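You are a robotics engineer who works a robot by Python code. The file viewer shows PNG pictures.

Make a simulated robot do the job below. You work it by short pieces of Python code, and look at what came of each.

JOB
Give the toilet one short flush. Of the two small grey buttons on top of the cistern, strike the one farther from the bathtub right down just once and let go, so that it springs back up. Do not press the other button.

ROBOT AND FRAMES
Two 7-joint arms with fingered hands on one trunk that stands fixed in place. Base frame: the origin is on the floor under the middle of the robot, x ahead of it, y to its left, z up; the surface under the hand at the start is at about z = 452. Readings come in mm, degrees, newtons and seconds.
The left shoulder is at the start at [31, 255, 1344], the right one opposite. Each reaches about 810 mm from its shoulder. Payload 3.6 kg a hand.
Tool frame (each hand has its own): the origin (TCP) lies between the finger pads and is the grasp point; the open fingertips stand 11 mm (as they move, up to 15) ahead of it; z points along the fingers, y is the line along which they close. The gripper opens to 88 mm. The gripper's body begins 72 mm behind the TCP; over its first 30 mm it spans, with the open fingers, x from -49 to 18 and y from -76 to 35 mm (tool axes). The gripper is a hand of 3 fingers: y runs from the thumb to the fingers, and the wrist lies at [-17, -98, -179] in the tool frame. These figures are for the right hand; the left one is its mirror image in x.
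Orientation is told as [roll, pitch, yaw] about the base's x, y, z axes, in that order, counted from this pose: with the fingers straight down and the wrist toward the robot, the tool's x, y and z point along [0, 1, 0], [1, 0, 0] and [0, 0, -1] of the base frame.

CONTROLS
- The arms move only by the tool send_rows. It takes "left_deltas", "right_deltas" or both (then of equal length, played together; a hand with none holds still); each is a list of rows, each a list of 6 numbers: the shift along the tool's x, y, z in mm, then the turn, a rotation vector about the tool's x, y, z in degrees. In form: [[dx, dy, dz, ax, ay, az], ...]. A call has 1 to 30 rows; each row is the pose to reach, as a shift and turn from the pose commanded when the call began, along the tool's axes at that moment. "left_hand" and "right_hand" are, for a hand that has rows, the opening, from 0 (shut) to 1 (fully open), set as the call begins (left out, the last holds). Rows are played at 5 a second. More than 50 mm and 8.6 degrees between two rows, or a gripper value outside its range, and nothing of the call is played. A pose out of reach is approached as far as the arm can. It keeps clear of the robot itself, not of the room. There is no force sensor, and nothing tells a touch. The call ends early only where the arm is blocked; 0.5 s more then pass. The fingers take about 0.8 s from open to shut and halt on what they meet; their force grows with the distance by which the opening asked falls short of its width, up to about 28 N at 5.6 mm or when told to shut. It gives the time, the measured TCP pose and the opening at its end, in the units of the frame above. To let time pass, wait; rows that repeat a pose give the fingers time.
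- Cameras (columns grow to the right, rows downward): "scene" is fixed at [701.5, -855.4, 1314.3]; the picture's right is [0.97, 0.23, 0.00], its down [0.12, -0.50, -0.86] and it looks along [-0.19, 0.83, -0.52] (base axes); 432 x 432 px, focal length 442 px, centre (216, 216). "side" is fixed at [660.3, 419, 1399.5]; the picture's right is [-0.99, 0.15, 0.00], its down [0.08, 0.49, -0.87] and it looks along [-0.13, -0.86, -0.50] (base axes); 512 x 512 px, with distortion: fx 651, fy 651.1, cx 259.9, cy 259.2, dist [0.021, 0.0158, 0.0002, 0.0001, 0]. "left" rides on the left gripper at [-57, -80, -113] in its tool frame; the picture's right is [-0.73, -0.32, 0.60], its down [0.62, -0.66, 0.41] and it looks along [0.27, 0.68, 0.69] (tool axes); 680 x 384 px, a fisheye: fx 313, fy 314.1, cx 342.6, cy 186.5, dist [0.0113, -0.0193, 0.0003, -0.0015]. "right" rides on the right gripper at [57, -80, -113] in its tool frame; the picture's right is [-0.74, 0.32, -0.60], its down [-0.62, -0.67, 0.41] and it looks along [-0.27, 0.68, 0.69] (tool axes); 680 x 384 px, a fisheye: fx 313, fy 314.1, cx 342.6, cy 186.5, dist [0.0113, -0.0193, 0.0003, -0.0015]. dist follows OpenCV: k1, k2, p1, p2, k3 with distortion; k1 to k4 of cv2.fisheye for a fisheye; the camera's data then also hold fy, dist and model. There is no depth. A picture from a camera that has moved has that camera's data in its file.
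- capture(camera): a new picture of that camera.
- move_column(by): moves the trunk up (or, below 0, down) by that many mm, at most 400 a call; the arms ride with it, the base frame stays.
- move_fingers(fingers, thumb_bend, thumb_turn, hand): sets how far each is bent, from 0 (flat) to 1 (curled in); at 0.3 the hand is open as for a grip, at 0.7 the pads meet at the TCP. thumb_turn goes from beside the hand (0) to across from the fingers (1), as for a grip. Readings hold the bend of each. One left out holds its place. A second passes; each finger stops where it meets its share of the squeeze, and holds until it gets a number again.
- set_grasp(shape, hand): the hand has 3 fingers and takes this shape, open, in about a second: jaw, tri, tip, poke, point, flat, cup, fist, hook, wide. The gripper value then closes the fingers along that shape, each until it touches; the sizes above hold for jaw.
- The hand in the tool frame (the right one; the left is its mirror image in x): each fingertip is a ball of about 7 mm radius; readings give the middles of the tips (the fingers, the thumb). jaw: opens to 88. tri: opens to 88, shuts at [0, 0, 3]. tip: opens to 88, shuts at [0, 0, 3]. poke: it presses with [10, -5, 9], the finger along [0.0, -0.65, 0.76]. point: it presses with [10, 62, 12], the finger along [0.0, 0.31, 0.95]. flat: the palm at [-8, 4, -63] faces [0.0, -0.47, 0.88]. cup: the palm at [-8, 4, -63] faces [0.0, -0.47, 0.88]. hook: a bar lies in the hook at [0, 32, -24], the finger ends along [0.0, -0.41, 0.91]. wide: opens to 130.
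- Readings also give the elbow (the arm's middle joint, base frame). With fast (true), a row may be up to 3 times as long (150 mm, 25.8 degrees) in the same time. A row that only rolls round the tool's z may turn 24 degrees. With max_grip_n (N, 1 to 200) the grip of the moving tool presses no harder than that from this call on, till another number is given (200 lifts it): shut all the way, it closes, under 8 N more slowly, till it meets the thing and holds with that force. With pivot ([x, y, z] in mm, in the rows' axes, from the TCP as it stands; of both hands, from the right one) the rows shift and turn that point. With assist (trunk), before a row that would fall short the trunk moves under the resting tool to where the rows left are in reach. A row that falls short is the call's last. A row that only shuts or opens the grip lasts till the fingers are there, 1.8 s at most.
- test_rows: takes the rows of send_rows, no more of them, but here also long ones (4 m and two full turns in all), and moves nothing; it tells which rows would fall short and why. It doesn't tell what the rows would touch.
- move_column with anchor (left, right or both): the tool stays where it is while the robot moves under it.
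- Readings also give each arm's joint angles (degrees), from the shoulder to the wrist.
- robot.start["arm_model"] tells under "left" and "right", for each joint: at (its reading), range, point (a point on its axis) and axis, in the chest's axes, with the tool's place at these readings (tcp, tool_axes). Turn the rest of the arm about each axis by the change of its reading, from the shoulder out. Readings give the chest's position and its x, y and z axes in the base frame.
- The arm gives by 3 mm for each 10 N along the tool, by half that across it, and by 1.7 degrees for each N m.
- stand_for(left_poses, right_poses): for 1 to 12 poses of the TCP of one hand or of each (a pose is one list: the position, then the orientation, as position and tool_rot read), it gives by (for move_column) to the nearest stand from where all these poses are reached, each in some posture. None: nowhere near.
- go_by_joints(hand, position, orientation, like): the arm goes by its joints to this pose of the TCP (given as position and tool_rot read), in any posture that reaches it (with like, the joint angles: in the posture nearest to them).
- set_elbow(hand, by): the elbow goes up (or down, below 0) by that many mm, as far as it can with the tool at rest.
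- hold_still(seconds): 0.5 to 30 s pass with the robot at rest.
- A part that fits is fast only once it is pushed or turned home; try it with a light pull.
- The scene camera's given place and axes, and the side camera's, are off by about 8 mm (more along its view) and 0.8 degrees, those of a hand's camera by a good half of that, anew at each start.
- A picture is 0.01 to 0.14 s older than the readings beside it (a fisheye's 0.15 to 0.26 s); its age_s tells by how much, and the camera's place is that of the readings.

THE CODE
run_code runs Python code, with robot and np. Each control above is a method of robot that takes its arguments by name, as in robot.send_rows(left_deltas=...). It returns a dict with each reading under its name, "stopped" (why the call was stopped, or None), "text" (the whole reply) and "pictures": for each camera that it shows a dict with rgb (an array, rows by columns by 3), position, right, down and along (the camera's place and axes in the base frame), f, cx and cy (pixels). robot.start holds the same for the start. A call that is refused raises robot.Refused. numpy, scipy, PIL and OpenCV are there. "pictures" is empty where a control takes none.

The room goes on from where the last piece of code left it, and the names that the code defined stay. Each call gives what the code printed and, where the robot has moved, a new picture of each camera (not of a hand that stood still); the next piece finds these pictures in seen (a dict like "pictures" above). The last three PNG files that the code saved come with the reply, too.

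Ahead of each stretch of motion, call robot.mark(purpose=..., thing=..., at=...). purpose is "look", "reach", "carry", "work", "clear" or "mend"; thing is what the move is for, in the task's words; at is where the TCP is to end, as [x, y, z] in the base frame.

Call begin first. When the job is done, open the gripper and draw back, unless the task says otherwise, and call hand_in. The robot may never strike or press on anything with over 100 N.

Request:
begin()

```text
The code runs in /workdir/runs/start0.
time_s: 0.0
left_position: [412.5, -30.3, 1079.4]
left_tool_rot: [0.1, 0.2, 0.0]
left_width: 87.7
left_shape: jaw
left_bend: [0.3, 0.3, 0.97]
left_fingertips: [[-10.8, 50.8, 2.9], [9.7, 51.0, 3.1], [0.2, -51.7, 0.7]]
left_joint angles: [46.1, 2.4, -63.2, 108.7, 8.3, -109.7, 65.7]
left_elbow: [261.3, 243.8, 1129.8]
right_position: [314.7, -333.1, 1035.3]
right_tool_rot: [0.0, 0.2, 0.1]
right_width: 87.8
right_shape: jaw
right_bend: [0.3, 0.3, 0.97]
right_fingertips: [[9.3, 51.1, 2.6], [-10.0, 50.8, 1.9], [-0.2, -51.1, 1.3]]
right_joint angles: [-23.8, 54.4, 6.1, 143.7, 29.2, -73.6, 40.1]
right_elbow: [-20.6, -510.1, 1168.7]
trunk travel left (down, up): [-486.0, 271.0]
chest position: [14.5, -1.5, 1345.1]
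chest axes: [[0.9996, -0.0002, -0.0294], [0.0002, 1.0, 0.0012], [0.0294, -0.0012, 0.9996]]
at 0 s; pictures: scene, right, left, side
```

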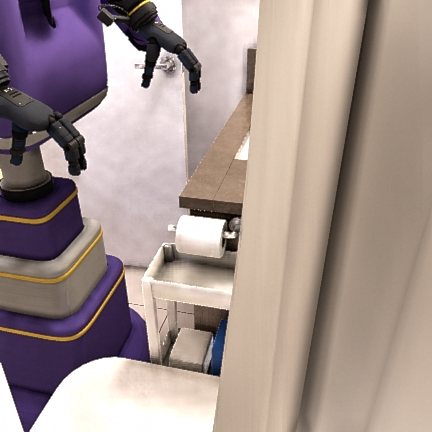

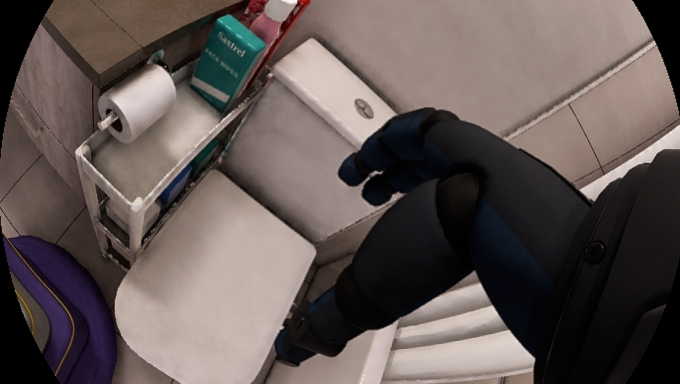

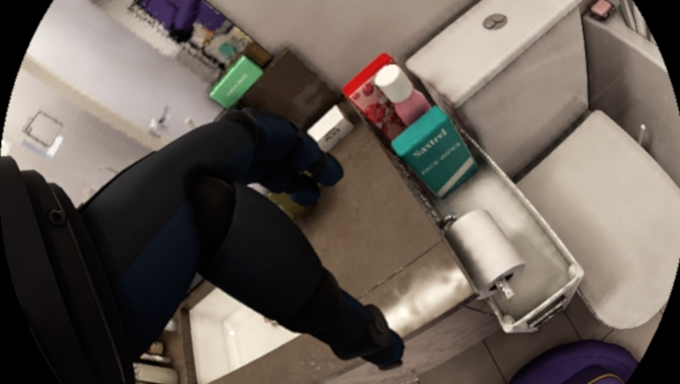

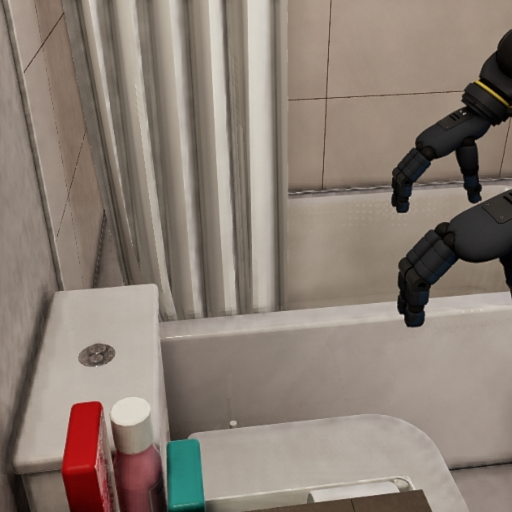

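```python
import numpy as np, cv2
from PIL import Image
S=robot.start
print(S.keys())
for k,p in S['pictures'].items():
    print(k,{a:(b if a!='rgb' else b.shape) for a,b in p.items()})
print(S['arm_model'])
def crop(p,cx,cy,r,name,sc=10):
    im=Image.fromarray(p['rgb']).crop((cx-r,cy-r,cx+r,cy+r)).resize((2*r*sc,2*r*sc),Image.BICUBIC)
    im.save(name)
P=S['pictures']
crop(P['side'],97,355,32,'a.png',14)
crop(P['right'],364,108,32,'b.png',14)
crop(P['left'],494,22,32,'c.png',14)
```

```text
dict_keys(['stopped', 'text', 'time_s', 'left_position', 'left_tool_rot', 'left_width', 'left_shape', 'left_bend', 'left_fingertips', 'left_joint angles', 'left_elbow', 'right_position', 'right_tool_rot', 'right_width', 'right_shape', 'right_bend', 'right_fingertips', 'right_joint angles', 'right_elbow', 'trunk travel left (down, up)', 'chest position', 'chest axes', 'pictures', 'arm_model'])
scene {'position': array([ 701.5, -855.4, 1314.3]), 'right': array([0.9737, 0.2276, 0.    ]), 'down': array([ 0.1175, -0.5028, -0.8564]), 'along': array([-0.1949,  0.8339, -0.5163]), 'f': 442.3, 'cx': 216.0, 'cy': 216.0, 'age_s': 0.099, 'rgb': (432, 432, 3)}
right {'position': array([ 236.4, -275.2, 1147.3]), 'right': array([ 0.3205, -0.7349,  0.5977]), 'down': array([-0.6645, -0.6241, -0.411 ]), 'along': array([ 0.675 , -0.2654, -0.6884]), 'f': 313.0, 'cx': 342.6, 'cy': 186.5, 'fy': 314.1, 'dist': array([ 0.0113, -0.0193,  0.0003, -0.0015]), 'model': 'fisheye', 'age_s': 0.244, 'rgb': (384, 680, 3)}
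left {'position': array([ 334.1,  -87. , 1191.1]), 'right': array([-0.3213, -0.733 , -0.5996]), 'down': array([-0.6644,  0.6256, -0.4088]), 'along': array([ 0.6748,  0.267 , -0.688 ]), 'f': 313.0, 'cx': 342.6, 'cy': 186.5, 'fy': 314.1, 'dist': array([ 0.0113, -0.0193,  0.0003, -0.0015]), 'model': 'fisheye', 'age_s': 0.24, 'rgb': (384, 680, 3)}
side {'position': array([ 660.3,  419. , 1399.5]), 'right': array([-0.9887,  0.1502,  0.    ]), 'down': array([ 0.0751,  0.4944, -0.866 ]), 'along': array([-0.13  , -0.8562, -0.5001]), 'f': 651.0, 'cx': 259.9, 'cy': 259.2, 'fy': 651.1, 'dist': array([0.021 , 0.0158, 0.0002, 0.0001, 0.    ]), 'model': 'radial', 'age_s': 0.105, 'rgb': (512, 512, 3)}
{'left': {'at': [46.12, 2.43, -63.15, 108.72, 8.27, -109.75, 65.7], 'range': [[-66.0, 170.0], [-23.0, 147.0], [-147.0, 147.0], [2.0, 144.0], [-164.0, 164.0], [-115.0, 115.0], [-172.0, 172.0]], 'point': [[17.5, 188.1, 0.6], [17.5, 256.2, 0.5], [85.0, 260.1, -64.2], [252.5, 243.2, -206.4], [283.9, 157.0, -176.0], [301.6, -10.9, -76.7], [336.0, -11.0, -119.6]], 'axis': [[0.0, -1.0, 0.0012], [0.6919, 0.0008, 0.722], [-0.7214, -0.0416, 0.6913], [-0.6035, -0.4519, -0.6569], [-0.0903, 0.8573, -0.5069], [-0.7111, -0.4118, -0.5698], [-0.6257, 0.0011, 0.78]], 'slides': [False, False, False, False, False, False, False], 'tcp': [404.8, -27.9, -252.6], 'tool_axes': [[0.0005, 1.0, -0.0011], [0.9995, -0.0004, 0.0303], [0.0303, -0.0011, -0.9995]]}, 'right': {'at': [-23.82, 54.4, 6.1, 143.67, 29.24, -73.63, 40.05], 'range': [[-66.0, 170.0], [-23.0, 147.0], [-147.0, 147.0], [2.0, 144.0], [-164.0, 164.0], [-115.0, 115.0], [-172.0, 172.0]], 'point': [[17.5, -185.0, 1.0], [17.5, -253.1, 1.1], [-4.4, -329.2, -48.7], [-28.0, -508.8, -174.3], [59.1, -467.3, -169.0], [205.7, -346.1, -122.3], [240.1, -346.1, -165.2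]], 'axis': [[0.0, -1.0, 0.0012], [-0.9155, 0.0005, 0.4022], [-0.2342, -0.8137, -0.532], [0.2279, -0.5779, 0.7836], [0.7486, 0.6187, 0.2385], [0.503, -0.7642, 0.4037], [0.6255, -0.0005, -0.7803]], 'slides': [False, False, False, False, False, False, False], 'tcp': [308.8, -329.5, -298.3], 'tool_axes': [[-0.0012, 1.0, -0.0016], [0.9996, 0.0012, 0.0299], [0.0299, -0.0016, -0.9996]]}}
at 0 s; pictures: a.png, b.png, c.png
```

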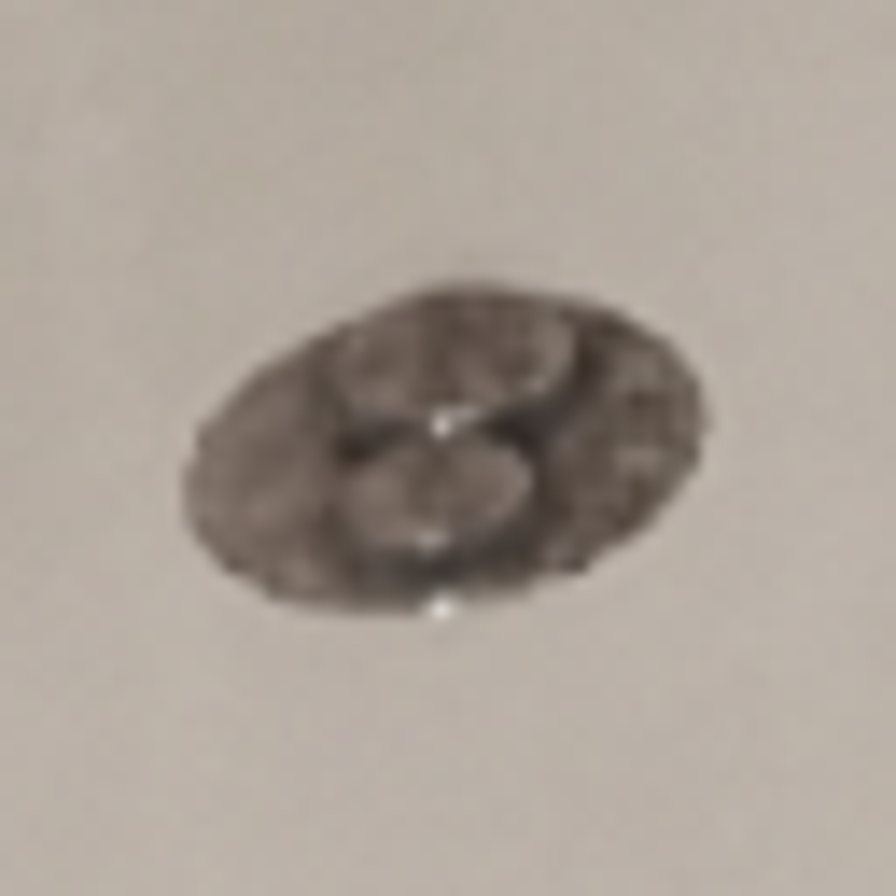

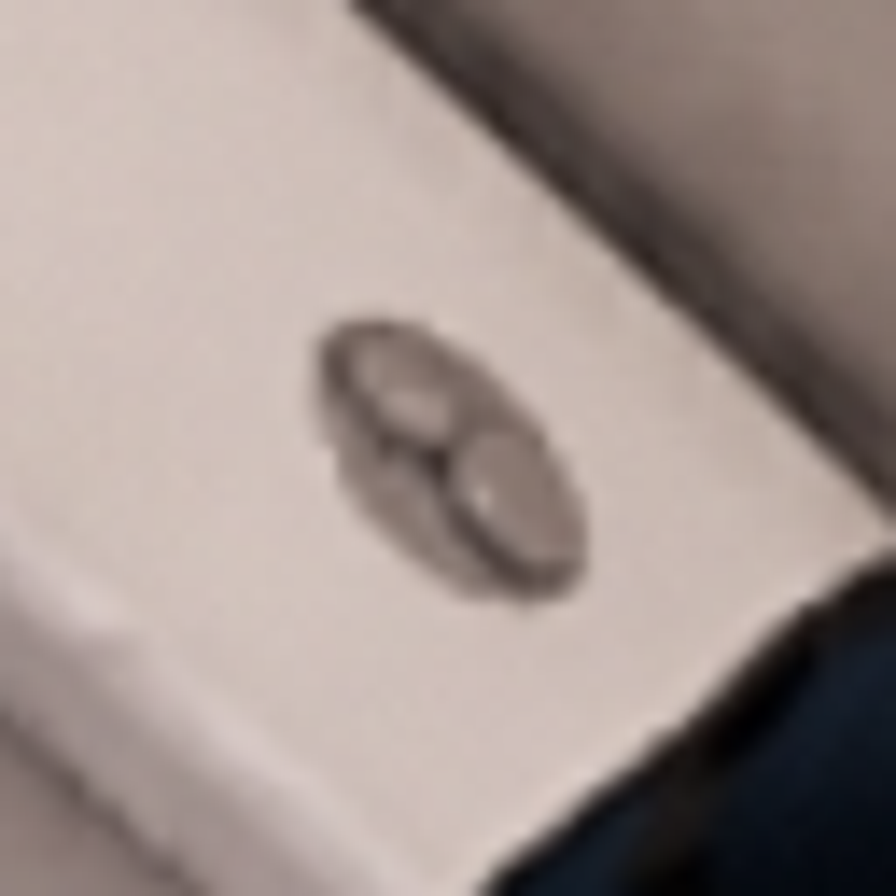

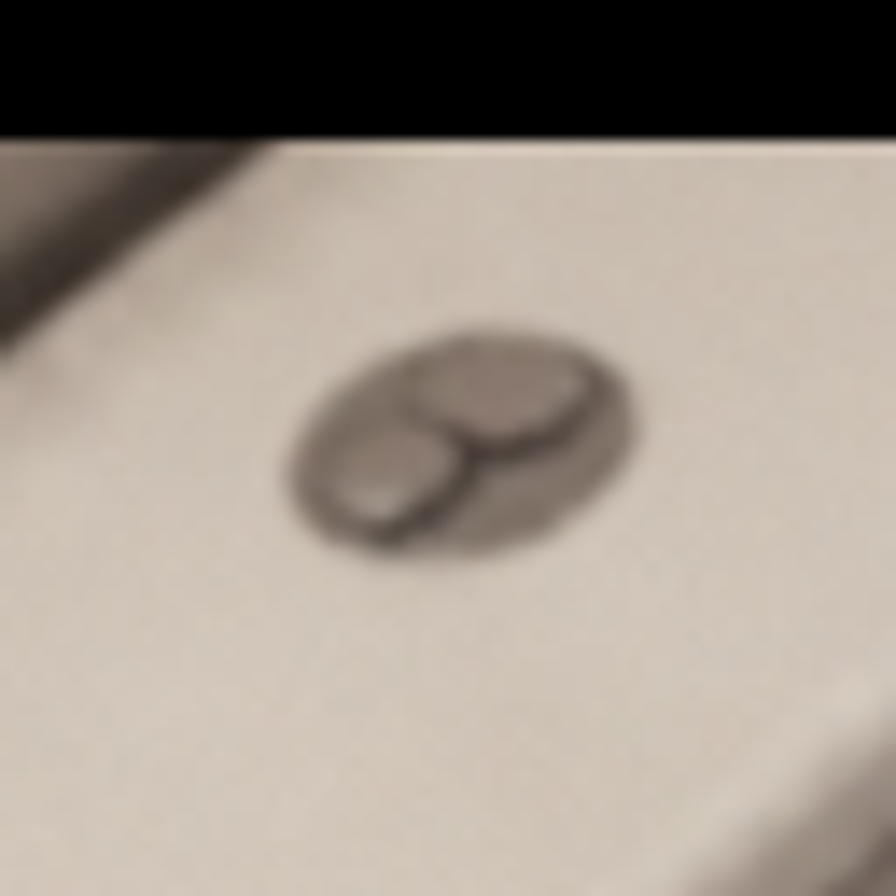

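```python
def axes(p): return np.array([p['right'],p['down'],p['along']],float)
def ray(p,u,v):
    K=np.array([[p['f'],0,p['cx']],[0,p.get('fy',p['f']),p['cy']],[0,0,1.]])
    pt=np.array([[[u,v]]],float)
    m=p.get('model')
    if m=='fisheye': n=cv2.fisheye.undistortPoints(pt,K,np.array(p['dist'],float))[0,0]
    elif m=='radial': n=cv2.undistortPoints(pt,K,np.array(p['dist'],float))[0,0]
    else: n=np.array([(u-p['cx'])/p['f'],(v-p['cy'])/p['f']])
    d=axes(p).T@np.array([n[0],n[1],1]); return np.array(p['position'],float),d/np.linalg.norm(d)
def proj(p,X):
    X=np.atleast_2d(X).astype(float); c=(X-p['position'])@axes(p).T
    K=np.array([[p['f'],0,p['cx']],[0,p.get('fy',p['f']),p['cy']],[0,0,1.]])
    m=p.get('model')
    if m=='fisheye':
        r=np.hypot(c[:,0],c[:,1]); th=np.arctan2(r,c[:,2]); k=p['dist']
        td=th*(1+k[0]*th**2+k[1]*th**4+k[2]*th**6+k[3]*th**8)
        return np.c_[K[0,0]*td*c[:,0]/r+K[0,2],K[1,1]*td*c[:,1]/r+K[1,2]]
    d=np.array(p['dist'],float) if m=='radial' else np.zeros(5)
    return cv2.projectPoints(c,np.zeros(3),np.zeros(3),K,d)[0][:,0]
def tri(rs):
    A=np.zeros((3,3));b=np.zeros(3)
    for o,d in rs:
        M=np.eye(3)-np.outer(d,d);A+=M;b+=M@o
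    X=np.linalg.solve(A,b)
    return X,[round(float(np.linalg.norm(np.cross(X-o,d))),1) for o,d in rs]
def atz(r,z): o,d=r; return o+d*(z-o[2])/d[2]
def cp(cx,cy,u,v,r=32,sc=14): return (cx-r+u/sc-.5,cy-r+v/sc-.5)
obs={'small':{'side':cp(97,355,437,490),'right':cp(364,108,400,388),'left':cp(494,22,390,470)},
'big':{'side':cp(97,355,455,352),'right':cp(364,108,515,497),'left':cp(494,22,505,385)},
'plate':{'side':cp(97,355,447,450),'right':cp(364,108,450,462),'left':cp(494,22,462,445)}}
for n,o in obs.items():
    rs={k:ray(P[k],*uv) for k,uv in o.items()}
    print(n,tri(list(rs.values())))
    for a,b in [('side','right'),('side','left'),('left','right')]: print('  ',a,b,tri([rs[a],rs[b]]))
for n,k in [('a','side'),('b','right'),('c','left')]:
    Image.fromarray(P[k]['rgb']).resize((P[k]['rgb'].shape[1]*2,P[k]['rgb'].shape[0]*2),Image.BICUBIC).save(n+'.png')
```

```text
small (array([ 786.10205297, -358.12073161,  804.86932313]), [3.7, 4.0, 3.7])
   side right (array([ 785.07332001, -360.33908335,  803.47979544]), [3.1, 3.1])
   side left (array([ 783.22830994, -351.81560399,  808.63893207]), [1.9, 1.9])
   left right (array([ 803.19550536, -364.38551861,  794.57535211]), [0.7, 0.7])
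big (array([ 785.66480832, -381.84429718,  804.53908953]), [3.5, 4.0, 3.4])
   side right (array([ 784.73783711, -383.9435381 ,  803.42908023]), [3.2, 3.2])
   side left (array([ 782.91524586, -375.66444524,  807.87044224]), [1.7, 1.7])
   left right (array([ 801.55016116, -388.37614567,  795.03582263]), [1.1, 1.1])
plate (array([ 786.5676304 , -371.38778652,  800.24454813]), [4.0, 4.3, 3.4])
   side right (array([ 785.64657197, -373.48698756,  799.09479173]), [3.7, 3.7])
   side left (array([ 783.71137837, -365.17114459,  803.47271342]), [1.9, 1.9])
   left right (array([ 802.7299084 , -377.80543303,  790.6739827 ]), [1.3, 1.3])
at 0 s; pictures: a.png, b.png, c.png
```

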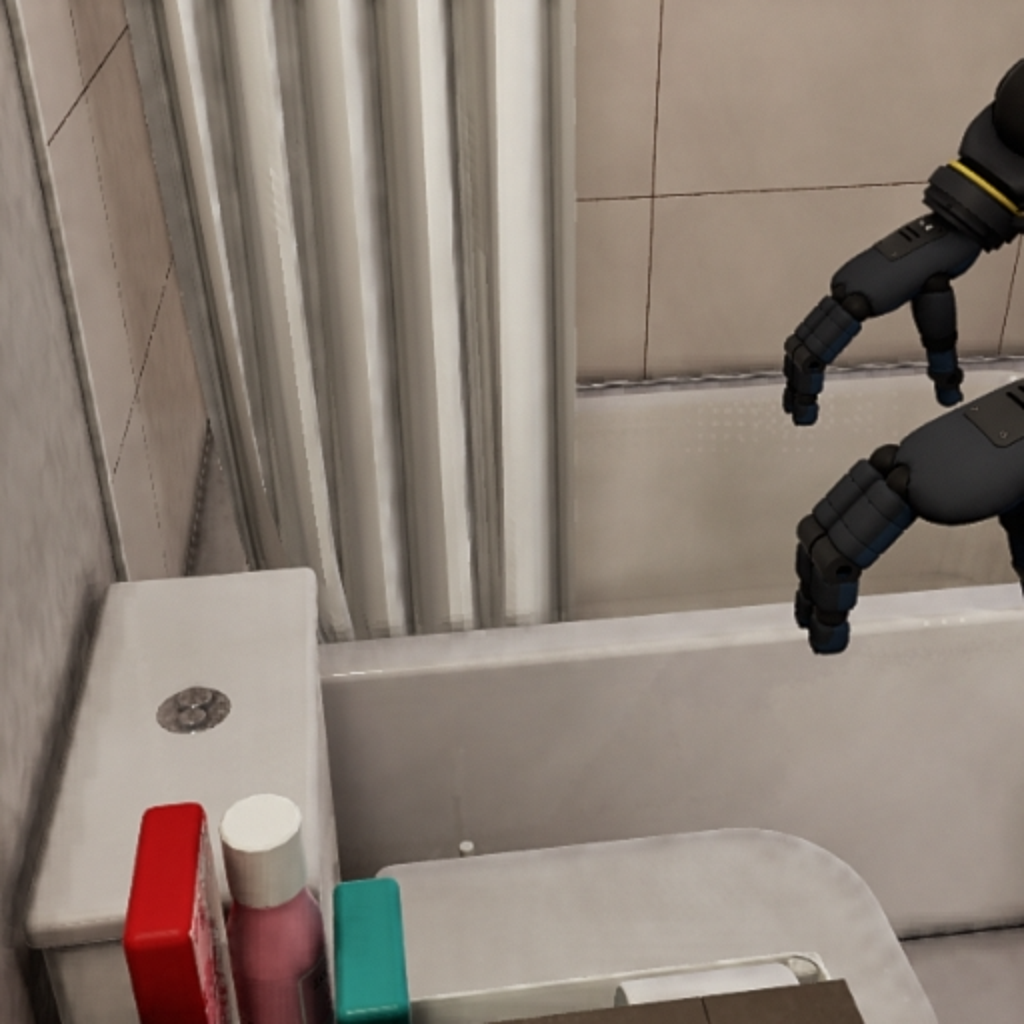

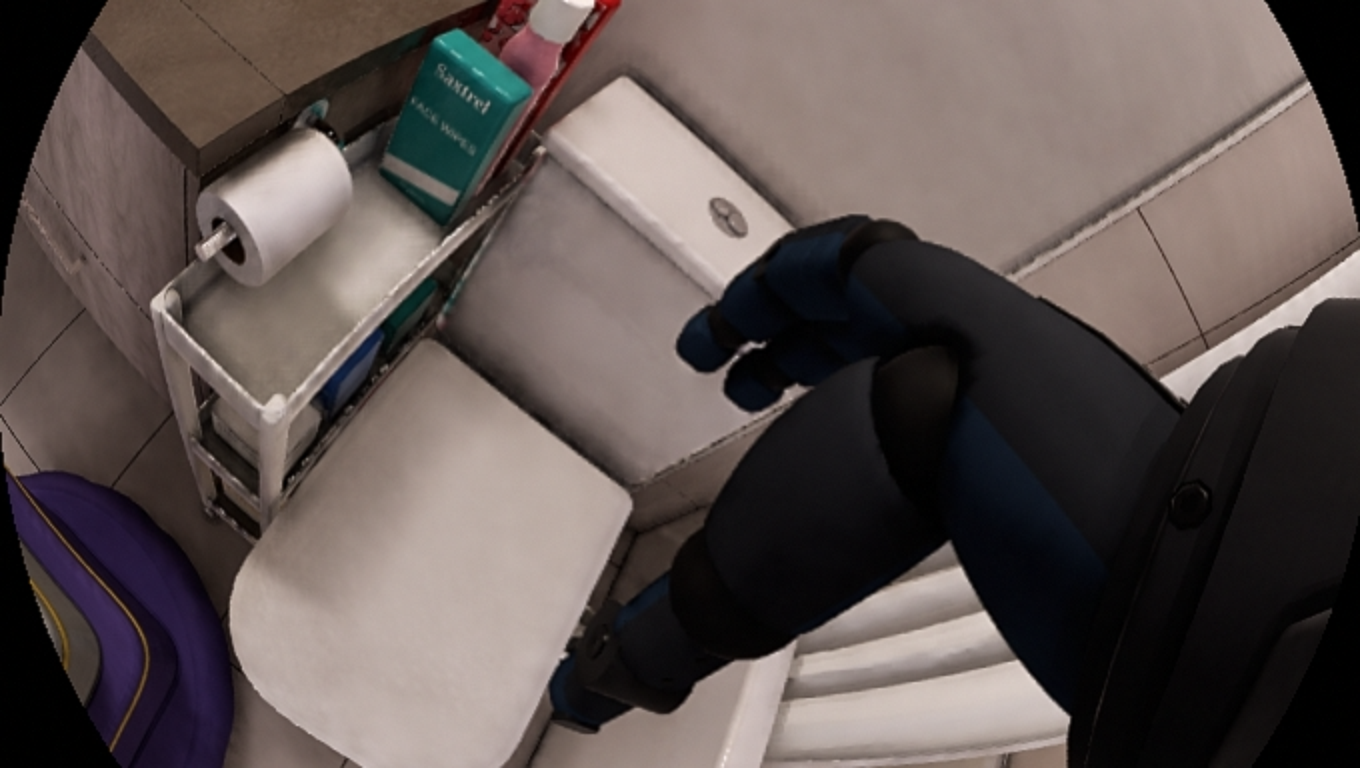

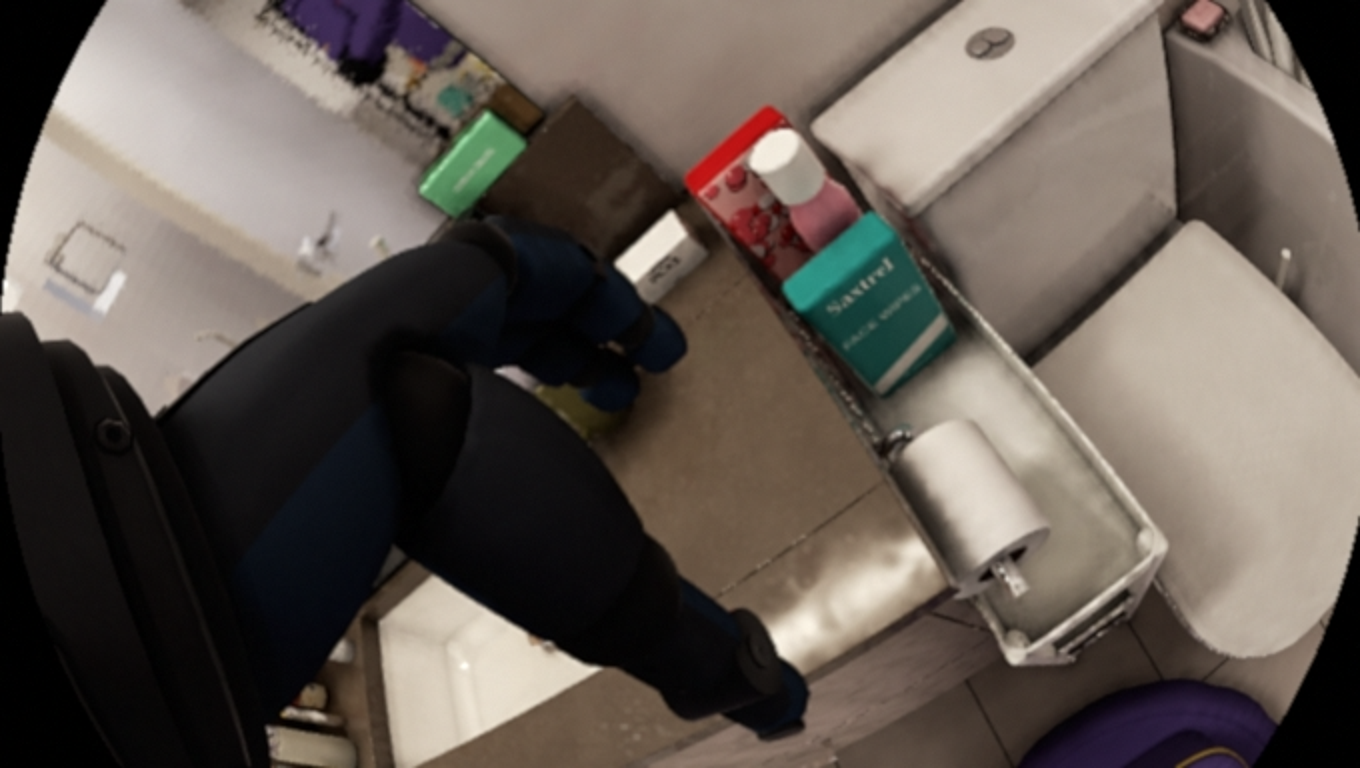

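```python
def T(**o):
    return tri([ray(P[k],(u/2-.25),(v/2-.25)) for k,(u,v) in o.items()])
print('cistern back left',T(side=(28,925),right=(622,78),left=(815,125)))
print('cistern front left',T(right=(545,138),left=(912,203)))
print('bottle cap',T(side=(260,820),left=(775,152)))
print('teal corner',T(side=(395,880),right=(530,92),left=(895,232)))
print('counter corner',T(right=(198,150),left=(952,590)), tri([ray(P['scene'],180,197),ray(P['right'],99,75),ray(P['left'],476,295)]))
for uv in [(110,585),(312,570),(28,925)]: print(uv,atz(ray(P['side'],uv[0]/2,uv[1]/2),798))
from scipy.spatial.transform import Rotation as Rot
R0=np.array([[0,1,0],[1,0,0],[0,0,-1.]]).T
def Rof(rpy): return Rot.from_euler('xyz',rpy,degrees=True).as_matrix()@R0
def rpyof(R): return Rot.from_matrix(R@R0.T).as_euler('xyz',degrees=True)
B=np.array([786,-358,805.])
tip=np.array([10,62,12.])
for pitch in [10,0,-10,-20]:
  for yaw in [0,-15,15]:
    R=Rof([0,pitch,yaw]); t=B-R@tip
    poses=[list(t+[0,0,dz])+[0,pitch,yaw] for dz in (50,-12)]
    r=robot.stand_for(right_poses=poses)
    print(pitch,yaw,(R@[0,.31,.95]).round(2),t.round(),r['text'])
```

```text
cistern back left (array([ 873.07180101, -185.53122115,  792.45048748]), [4.2, 2.7, 3.6])
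cistern front left (array([ 711.8465518 , -187.74089125,  781.87008371]), [1.6, 1.6])
bottle cap (array([ 719.7095934 , -119.20819282,  913.06036472]), [1.2, 1.2])
teal corner (array([ 656.00435647, -152.85318528,  835.42590934]), [11.0, 14.7, 3.9])
counter corner (array([426.11349555, -35.85731857, 818.01764006]), [3.7, 3.7]) (array([422.52625827, -39.21721955, 836.83505183]), [10.0, 10.0, 5.1])
(110, 585) [ 864.01465352 -551.48167281  798.        ]
(312, 570) [ 694.83820586 -549.65317222  798.        ]
(28, 925) [ 867.29407669 -174.90913776  798.        ]
10 0 [ 0.14  0.   -0.99] [ 727. -368.  828.] by: -400.0
10 -15 [ 0.14 -0.04 -0.99] [ 726. -352.  828.] by: -400.0
10 15 [ 0.14  0.04 -0.99] [ 732. -383.  828.] by: -400.0
0 0 [ 0.31  0.   -0.95] [ 724. -368.  817.] by: -400.0
0 -15 [ 0.3  -0.08 -0.95] [ 724. -352.  817.] by: -400.0
0 15 [ 0.3   0.08 -0.95] [ 729. -384.  817.] by: -400.0
-10 0 [ 0.47  0.   -0.88] [ 723. -368.  806.] by: -400.0
-10 -15 [ 0.45 -0.12 -0.88] [ 722. -351.  806.] by: -400.0
-10 15 [ 0.45  0.12 -0.88] [ 728. -384.  806.] by: -400.0
-20 0 [ 0.62  0.   -0.79] [ 724. -368.  795.] by: -400.0
-20 -15 [ 0.6  -0.16 -0.79] [ 723. -352.  795.] by: -300.0
-20 15 [ 0.6   0.16 -0.79] [ 728. -384.  795.] by: -400.0
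at 0 s; pictures: scene, side
```

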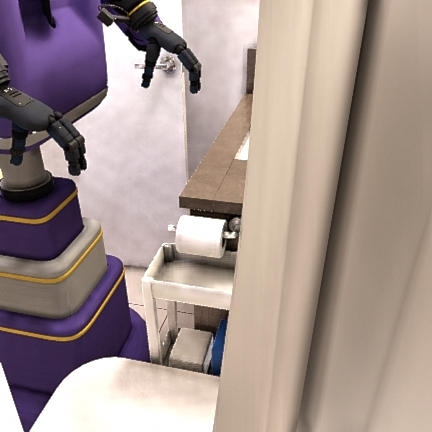

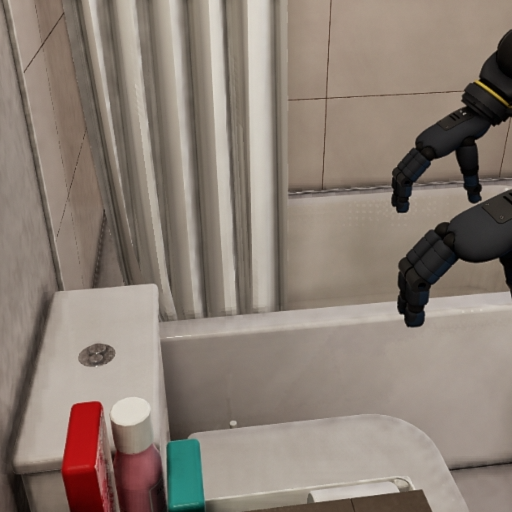

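```python
import time
t0=time.time()
def wr(pos,rpy,h='right'):
    w=np.array([-17 if h=='right' else 17,-98,-179.])
    return np.array(pos)+Rof(rpy)@w
for z in [1100,900,700]:
    out=[]
    for x in range(650,1101,50):
        r=robot.stand_for(right_poses=[[x,-255,z,0,-60,0]])
        out.append((int(wr([x,-255,z],[0,-60,0])[0]),r.get('by')))
    print(z,wr([x,-255,z],[0,-60,0])[2].round(),out)
print(time.time()-t0, r)
lp=list(S['left_position'])+list(S['left_tool_rot'])
for pitch in [0,-10,-20]:
    R=Rof([0,pitch,0]); t=B-R@tip
    poses=[list(t+[0,0,dz])+[0,pitch,0] for dz in (50,-12)]
    print(pitch,robot.stand_for(right_poses=poses,left_poses=[lp])['text'])
def rows_to(p0,R0_,poses):
    return [list(R0_.T@(np.array(p)-p0))+list(Rot.from_matrix(R0_.T@R).as_rotvec(degrees=True)) for p,R in poses]
pr=np.array(S['right_position']);Rr=Rof(S['right_tool_rot'])
for pitch in [0,-10,-20]:
    R=Rof([0,pitch,0]); t=B-R@tip
    print(robot.test_rows(right_deltas=rows_to(pr,Rr,[(t+[0,0,50],R),(t+[0,0,-10],R)]))['text'])
```

```text
1100 1105.0 [(445, 0.0), (495, -100.0), (545, -200.0), (595, -400.0), (645, -400.0), (695, -400.0), (745, None), (795, None), (845, None), (895, None)]
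900 905.0 [(445, -200.0), (495, -200.0), (545, -300.0), (595, -400.0), (645, -400.0), (695, -400.0), (745, None), (795, None), (845, None), (895, None)]
700 705.0 [(445, -300.0), (495, -400.0), (545, -400.0), (595, -400.0), (645, -400.0), (695, None), (745, None), (795, None), (845, None), (895, None)]
6.420184850692749 {'stopped': None, 'text': 'by: None', 'by': None, 'pictures': {}}
0 by: -400.0
-10 by: -400.0
-20 by: -400.0
right hand would fall short: row 1, 2 (row 1: the arm is stretched; short by 75.0 mm and 0.0 degrees; the last pose is in reach with the trunk moved by -250.0 mm; with assist the robot looks for a place from which the rows are in reach)
right fingertips at the last pose, as now bent (base frame): [[775.0, -356.0, 806.0], [775.0, -376.0, 806.0], [673.0, -366.0, 808.0]]
right hand would fall short: row 1, 2 (row 1: the arm is stretched; short by 65.0 mm and 1.0 degrees; the last pose is in reach with the trunk moved by -250.0 mm; with assist the robot looks for a place from which the rows are in reach)
right fingertips at the last pose, as now bent (base frame): [[773.0, -356.0, 804.0], [773.0, -376.0, 804.0], [673.0, -366.0, 788.0]]
right hand would fall short: row 1, 2 (row 1: the arm is stretched; short by 65.0 mm and 3.0 degrees; the last pose is in reach with the trunk moved by -200.0 mm; with assist the robot looks for a place from which the rows are in reach)
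right fingertips at the last pose, as now bent (base frame): [[772.0, -356.0, 802.0], [772.0, -376.0, 802.0], [676.0, -366.0, 769.0]]
at 0 s; pictures: scene, side
```

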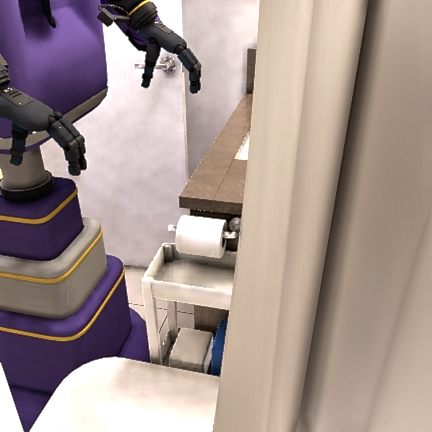

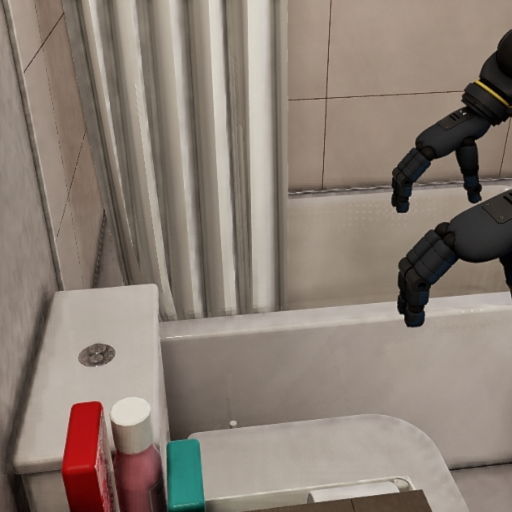

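```python
from scipy.optimize import least_squares
AM=S['arm_model']
def fk(h,q):
    m=AM[h];R=np.eye(3);t=np.zeros(3);pts=[]
    for i in range(7):
        p=np.array(m['point'][i]);a=np.array(m['axis'][i]);a=a/np.linalg.norm(a)
        pts.append(R@p+t)
        Ri=Rot.from_rotvec(a*np.radians(q[i]-m['at'][i])).as_matrix()
        t=t+R@(p-Ri@p);R=R@Ri
    return R@np.array(m['tcp'])+t,R@np.array(m['tool_axes']).T,np.array(pts)
C0=np.array(S['chest position']);CA=np.array(S['chest axes']).T
def ik(h,pos,R,q0,C,A,w=0.05):
    rg=np.array(AM[h]['range'])
    def f(q):
        p,Rq,_=fk(h,q)
        return np.r_[A@p+C-pos,5*Rot.from_matrix((A@Rq).T@R).as_rotvec(degrees=True),w*(q-q0)]
    s=least_squares(f,np.clip(q0,rg[:,0]+2.1,rg[:,1]-2.1),bounds=(rg[:,0]+2,rg[:,1]-2))
    return s.x,np.linalg.norm(s.fun[:6]),A@fk(h,s.x)[2][3]+C
q=np.array(AM['left']['at'])
for by in range(0,-351,-25):
    q,e,el=ik('left',np.array(S['left_position']),Rof(S['left_tool_rot']),q,C0+[0,0,by],CA)
    print(by,q.round(),round(e,1),el.round())
# shoulder place against trunk height, from what test_rows tells
import re
R=Rof([0,-60,0])
for z in [1000,850]:
    out=[]
    for x in range(720,941,20):
        tx=robot.test_rows(right_deltas=rows_to(pr,Rr,[(np.array([x,-255,z]),R)]))['text']
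        m=re.search(r'trunk moved by (-?[\d.]+)',tx)
        out.append((int(wr([x,-255,z],[0,-60,0])[0]),m.group(1) if m else tx[:30]))
    print(z,out)
```

```text
0 [  46.    2.  -63.  108.    8. -110.   66.] 0.0 [ 261.  241. 1132.]
-25 [  49.    1.  -62.  109.   11. -113.   65.] 0.0 [ 271.  235. 1118.]
-50 [  60.    4.  -68.  110.   24. -113.   76.] 0.1 [ 305.  251. 1142.]
-75 [  68.    5.  -70.  110.   32. -113.   81.] 0.0 [ 322.  255. 1152.]
-100 [  74.    5.  -71.  110.   38. -113.   84.] 0.0 [ 333.  257. 1158.]
-125 [  79.    6.  -71.  110.   44. -113.   86.] 0.0 [ 340.  258. 1161.]
-150 [  84.    6.  -71.  109.   49. -113.   87.] 0.0 [ 344.  257. 1162.]
-175 [  88.    5.  -70.  108.   53. -113.   88.] 0.0 [ 345.  257. 1161.]
-200 [  92.    5.  -69.  106.   57. -113.   88.] 0.0 [ 345.  256. 1159.]
-225 [  96.    5.  -69.  104.   61. -113.   87.] 0.0 [ 343.  255. 1156.]
-250 [ 100.    5.  -68.  102.   64. -113.   86.] 0.0 [ 340.  254. 1152.]
-275 [ 104.    5.  -67.   99.   67. -113.   85.] 0.0 [ 336.  252. 1147.]
-300 [ 107.    4.  -66.   96.   70. -113.   83.] 0.0 [ 330.  250. 1142.]
-325 [ 111.    4.  -66.   93.   72. -113.   81.] 0.0 [ 324.  248. 1135.]
-350 [ 114.    3.  -65.   89.   74. -113.   79.] 0.0 [ 316.  245. 1128.]
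1000 [(515, 'every row is in reach\nright fi'), (535, '-100.0'), (555, '-150.0'), (575, '-150.0'), (595, '-200.0'), (615, '-200.0'), (635, '-250.0'), (655, '-300.0'), (675, '-350.0'), (695, '-400.0'), (715, '-450.0'), (735, '-350.0')]
850 [(515, '-200.0'), (535, '-200.0'), (555, '-200.0'), (575, '-250.0'), (595, '-250.0'), (615, '-300.0'), (635, '-300.0'), (655, '-350.0'), (675, '-350.0'), (695, '-400.0'), (715, '-450.0'), (735, '-450.0')]
at 0 s; pictures: scene, side
```

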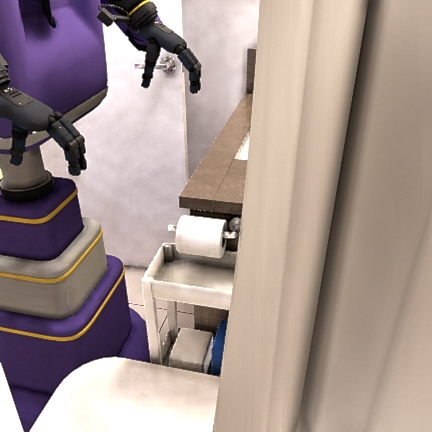

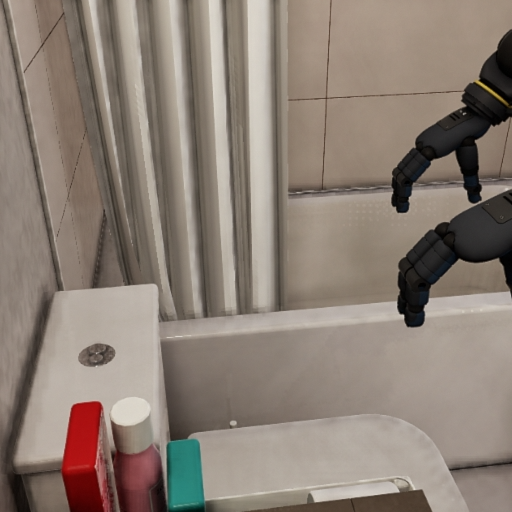

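```python
from scipy.spatial.transform import Slerp
cmd={'p':pr.copy(),'R':Rr.copy()}
def path(p1,R1,n):
    sl=Slerp([0,1],Rot.from_matrix([cmd['R'],R1]))
    ps=[]
    for i in range(1,n+1):
        u=i/n; s=0.5*u+0.5*(3*u*u-2*u**3)
        ps.append((cmd['p']+s*(np.array(p1)-cmd['p']),sl(s).as_matrix()))
    return ps
def go(ps,**kw):
    r=robot.send_rows(right_deltas=rows_to(cmd['p'],cmd['R'],ps),**kw)
    cmd['p']=np.array(ps[-1][0],float);cmd['R']=ps[-1][1]
    return r
Rp=Rof([0,-5,0])
mid=np.array([590,-357,930.])
ps=path(mid,Rp,9)
tx=robot.test_rows(right_deltas=rows_to(cmd['p'],cmd['R'],ps))['text'];print(tx)
assert 'every row is in reach' in tx
robot.mark(purpose='reach',thing='the small grey button farther from the bathtub',at=[724,-368,850])
r=robot.set_grasp(shape='point',hand='right');print(r['text'])
r1=go(ps);print(r1['text'])
if r1['stopped'] is None:
    r2=robot.move_column(by=-320,anchor='both');print(r2['text'])
```

```text
every row is in reach
right fingertips at the last pose, as now bent (base frame): [[641.0, -345.0, 934.0], [641.0, -365.0, 934.0], [539.0, -355.0, 926.0]]
time_s: 1.6
left_position: [412.4, -30.6, 1079.2]
left_tool_rot: [0.1, 0.2, 0.0]
left_width: 87.7
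left_shape: jaw
left_bend: [0.3, 0.3, 0.97]
left_fingertips: [[-10.8, 50.8, 2.9], [9.7, 51.0, 3.1], [0.2, -51.7, 0.7]]
left_joint angles: [46.1, 2.3, -63.2, 108.6, 8.3, -109.8, 65.7]
left_elbow: [257.6, 240.4, 1129.3]
right_position: [314.7, -333.2, 1034.8]
right_tool_rot: [0.1, 0.2, 0.1]
right_width: 82.5
right_shape: point
right_bend: [0.59, 0.93, 0.57]
right_fingertips: [[10.3, 17.4, 6.6], [-10.1, 16.5, 7.3], [20.6, 25.1, -19.9]]
right_joint angles: [-23.9, 54.4, 6.2, 143.6, 29.3, -73.5, 40.0]
right_elbow: [-20.6, -510.1, 1168.7]
trunk travel left (down, up): [-486.0, 271.0]
chest position: [14.5, -1.5, 1345.1]
chest axes: [[0.9996, 0.0, -0.0294], [0.0, 1.0, 0.0012], [0.0294, -0.0012, 0.9996]]
time_s: 4.7
left_position: [412.5, -30.1, 1079.7]
left_tool_rot: [0.1, 0.2, 0.0]
left_width: 87.7
left_shape: jaw
left_bend: [0.3, 0.3, 0.97]
left_fingertips: [[-10.8, 50.8, 2.9], [9.7, 51.0, 3.1], [0.2, -51.7, 0.7]]
left_joint angles: [46.1, 2.4, -63.2, 108.8, 8.3, -110.0, 65.7]
left_elbow: [257.6, 240.4, 1129.3]
right_position: [591.4, -353.6, 932.3]
right_tool_rot: [0.0, -4.9, 0.2]
right_width: 82.5
right_shape: point
right_bend: [0.62, 0.93, 0.6]
right_fingertips: [[9.3, 15.3, 6.2], [-9.7, 15.0, 6.1], [19.6, 21.2, -20.2]]
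right_joint angles: [31.0, 30.9, -24.2, 72.6, 28.7, -50.4, 13.4]
right_elbow: [189.5, -404.1, 1119.7]
right joints allow a turn about the tool's z of: [100.0, -60.0]
trunk travel left (down, up): [-486.0, 271.0]
chest position: [13.9, -1.6, 1344.5]
chest axes: [[0.9995, 0.0001, -0.0302], [0.0, 1.0, 0.001], [0.0302, -0.001, 0.9995]]
time_s: 10.1
left_position: [412.8, -30.7, 1079.4]
left_tool_rot: [0.1, 0.2, 0.0]
left_width: 87.7
left_shape: jaw
left_bend: [0.3, 0.3, 0.97]
left_fingertips: [[-10.8, 50.8, 2.9], [9.7, 51.0, 3.1], [0.2, -51.7, 0.7]]
left_joint angles: [131.9, 4.0, -65.6, 106.6, 86.2, -115.5, 99.4]
left_elbow: [391.9, 249.8, 1171.2]
right_position: [590.5, -351.9, 932.8]
right_tool_rot: [0.0, -4.9, 0.3]
right_width: 82.5
right_shape: point
right_bend: [0.62, 0.92, 0.59]
right_fingertips: [[9.8, 14.4, 5.9], [-9.7, 15.0, 6.1], [19.6, 21.2, -20.2]]
right_joint angles: [63.4, 44.6, -11.9, 112.8, 46.7, -103.6, 24.8]
right_elbow: [307.3, -469.8, 888.4]
trunk travel left (down, up): [-166.0, 591.0]
chest position: [104.6, -1.1, 1025.0]
chest axes: [[0.9642, 0.0003, -0.2651], [0.0, 1.0, 0.0011], [0.2651, -0.001, 0.9642]]
at 10 s; pictures: scene, right, side
```

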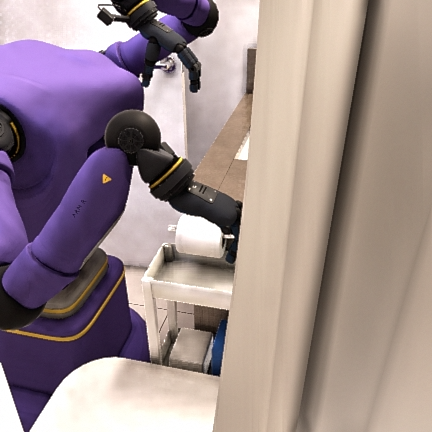

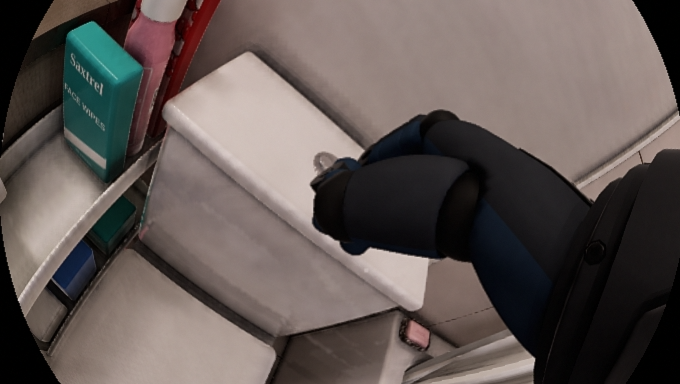

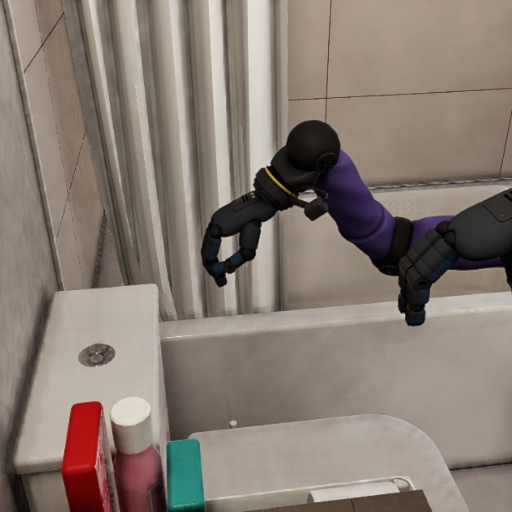

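```python
V1={k:dict(v) for k,v in seen.items()}
crop(V1['side'],240,240,60,'a.png',8)
crop(V1['right'],370,185,90,'b.png',5)
pm=np.array(r2['right_position']);Rm=Rof(r2['right_tool_rot'])
tips=[pm+Rm@t for t in np.array(r2['right_fingertips'])]+[pm+Rm@tip]
print(np.round(tips,1)); print(proj(V1['side'],tips)); print(proj(V1['right'],tips)); print(proj(V1['right'],B))
print({a:b for a,b in V1['right'].items() if a!='rgb'})
```

```text
[[ 605.3 -342.   928.2]
 [ 606.  -361.5  928. ]
 [ 609.8 -332.2  954.7]
 [ 653.2 -341.6  926.1]]
[[216.27973116 279.44502411]
 [214.47927602 272.3155885 ]
 [212.94973508 266.65117566]
 [181.31474094 283.65718493]]
[[327.47607488 218.20809184]
 [355.60708743 239.46494364]
 [349.14367838 174.3357464 ]
 [348.58339231 164.52005169]]
[[322.38554747 161.095693  ]]
{'position': array([ 502.7, -296.1, 1038.8]), 'right': array([ 0.2687, -0.7347,  0.6228]), 'down': array([-0.6271, -0.6242, -0.466 ]), 'along': array([ 0.7311, -0.2653, -0.6285]), 'f': 313.0, 'cx': 342.6, 'cy': 186.5, 'fy': 314.1, 'dist': array([ 0.0113, -0.0193,  0.0003, -0.0015]), 'model': 'fisheye', 'age_s': 0.224}
at 10 s; pictures: a.png, b.png
```

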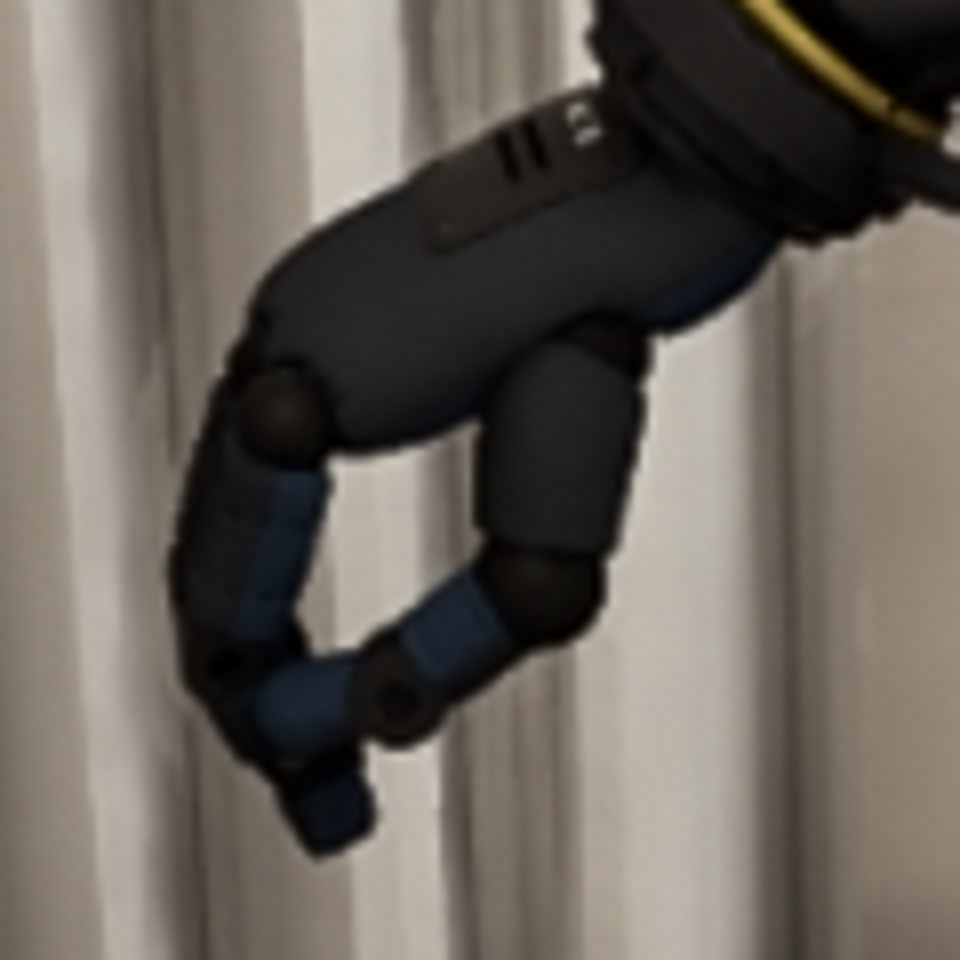

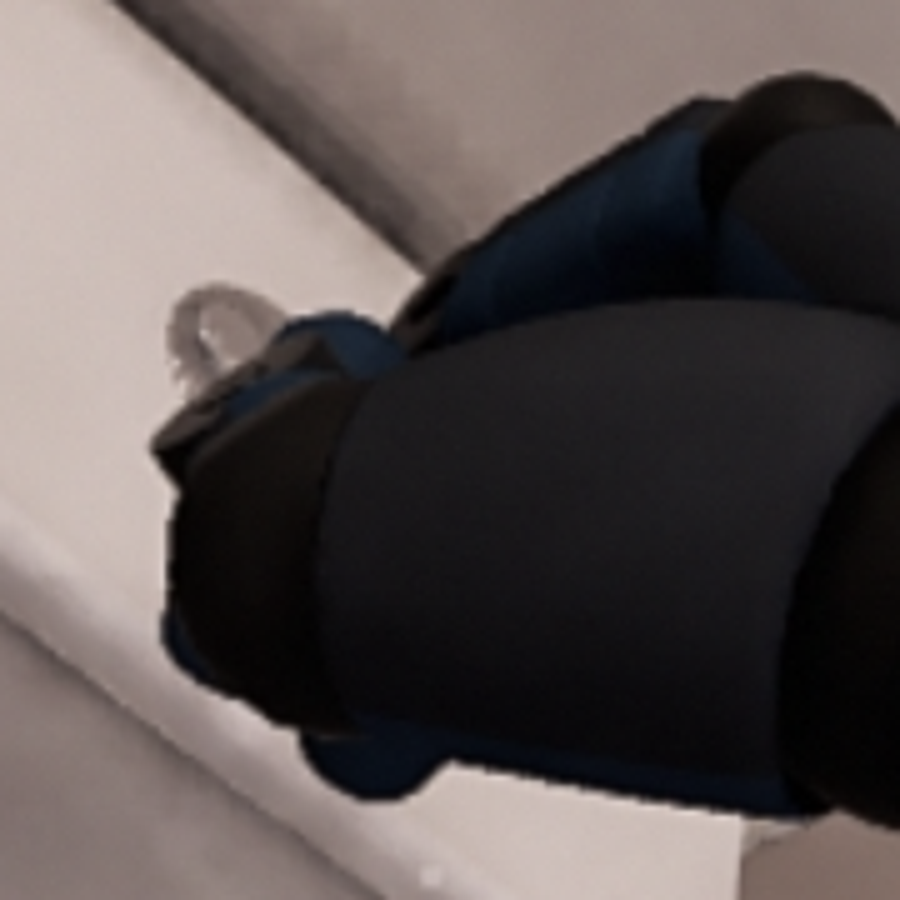

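```python
robot.mark(purpose='mend',thing='hand shape for pressing the small button',at=[590,-352,933])
r3=robot.move_fingers(fingers=0.45,thumb_bend=0.0,thumb_turn=1.0,hand='right')
print({k:v for k,v in r3.items() if k.startswith('right') or k=='stopped'})
```

```text
{'stopped': None, 'right_position': [591.0, -352.5, 932.8], 'right_tool_rot': [0.1, -4.7, 0.3], 'right_width': 86.2, 'right_shape': 'fingers', 'right_bend': [0.45, 0.05, 0.92], 'right_fingertips': [[9.7, 35.5, 3.0], [-10.0, 34.6, 2.8], [5.4, -65.6, -5.0]], 'right_joint angles': [63.3, 44.6, -11.9, 112.8, 46.7, -103.6, 24.7], 'right_elbow': [308.0, -468.2, 890.1]}
at 11 s; pictures: scene, right, side
```

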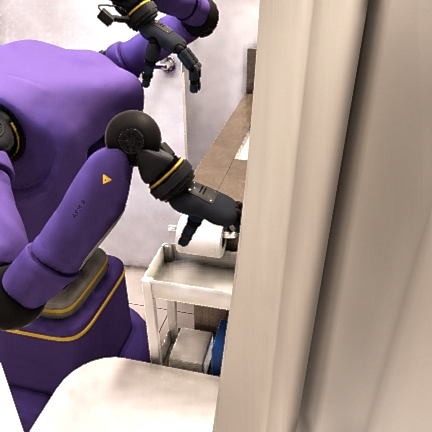

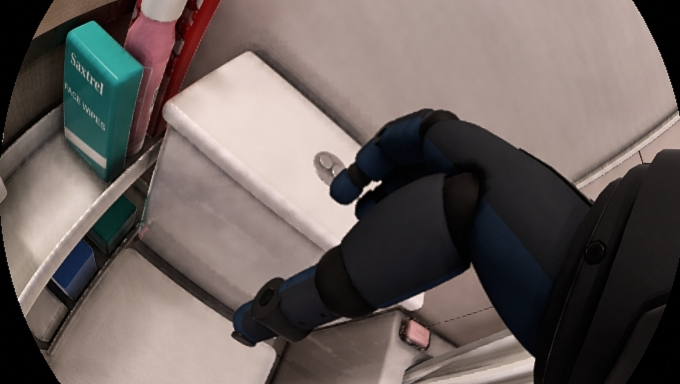

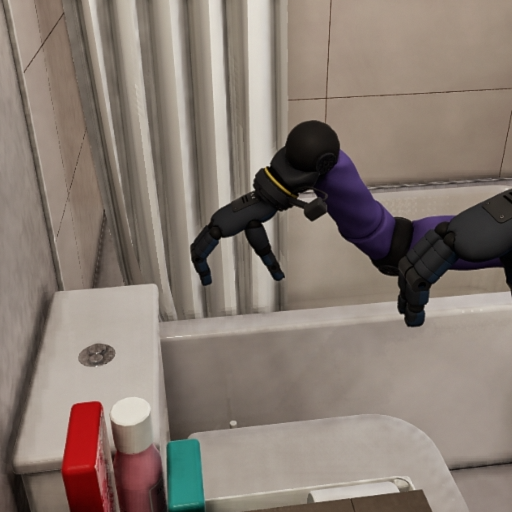

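```python
V2={k:dict(v) for k,v in seen.items()}
from PIL import ImageDraw
def overlay(p,cx,cy,r,sc,name,balls=(),pts=(),gain=1.0):
    a=(255*(p['rgb']/255.)**gain).astype(np.uint8)
    im=Image.fromarray(a).crop((cx-r,cy-r,cx+r,cy+r)).resize((2*r*sc,2*r*sc),Image.BICUBIC)
    d=ImageDraw.Draw(im)
    f=lambda uv:((uv[0]+.5-(cx-r))*sc,(uv[1]+.5-(cy-r))*sc)
    for X in balls:
        u,v=f(proj(p,X)[0]); rr=7*p['f']/np.linalg.norm(X-p['position'])*sc
        d.ellipse((u-rr,v-rr,u+rr,v+rr),outline=(255,0,0))
    for X in pts:
        u,v=f(proj(p,X)[0]); d.ellipse((u-2,v-2,u+2,v+2),fill=(0,255,0))
    im.save(name)
def tipsof(r,h='right'):
    return [np.array(r[h+'_position'])+Rof(r[h+'_tool_rot'])@t for t in np.array(r[h+'_fingertips'])]
overlay(V2['side'],240,255,60,8,'a.png',tipsof(r3),gain=.6)
overlay(V2['right'],345,180,48,10,'b.png',tipsof(r3),[B],gain=.6)
overlay(P['side'],435,190,60,8,'c.png',tipsof(S),gain=.6)
```

```text
at 11 s; pictures: a.png, b.png, c.png
```

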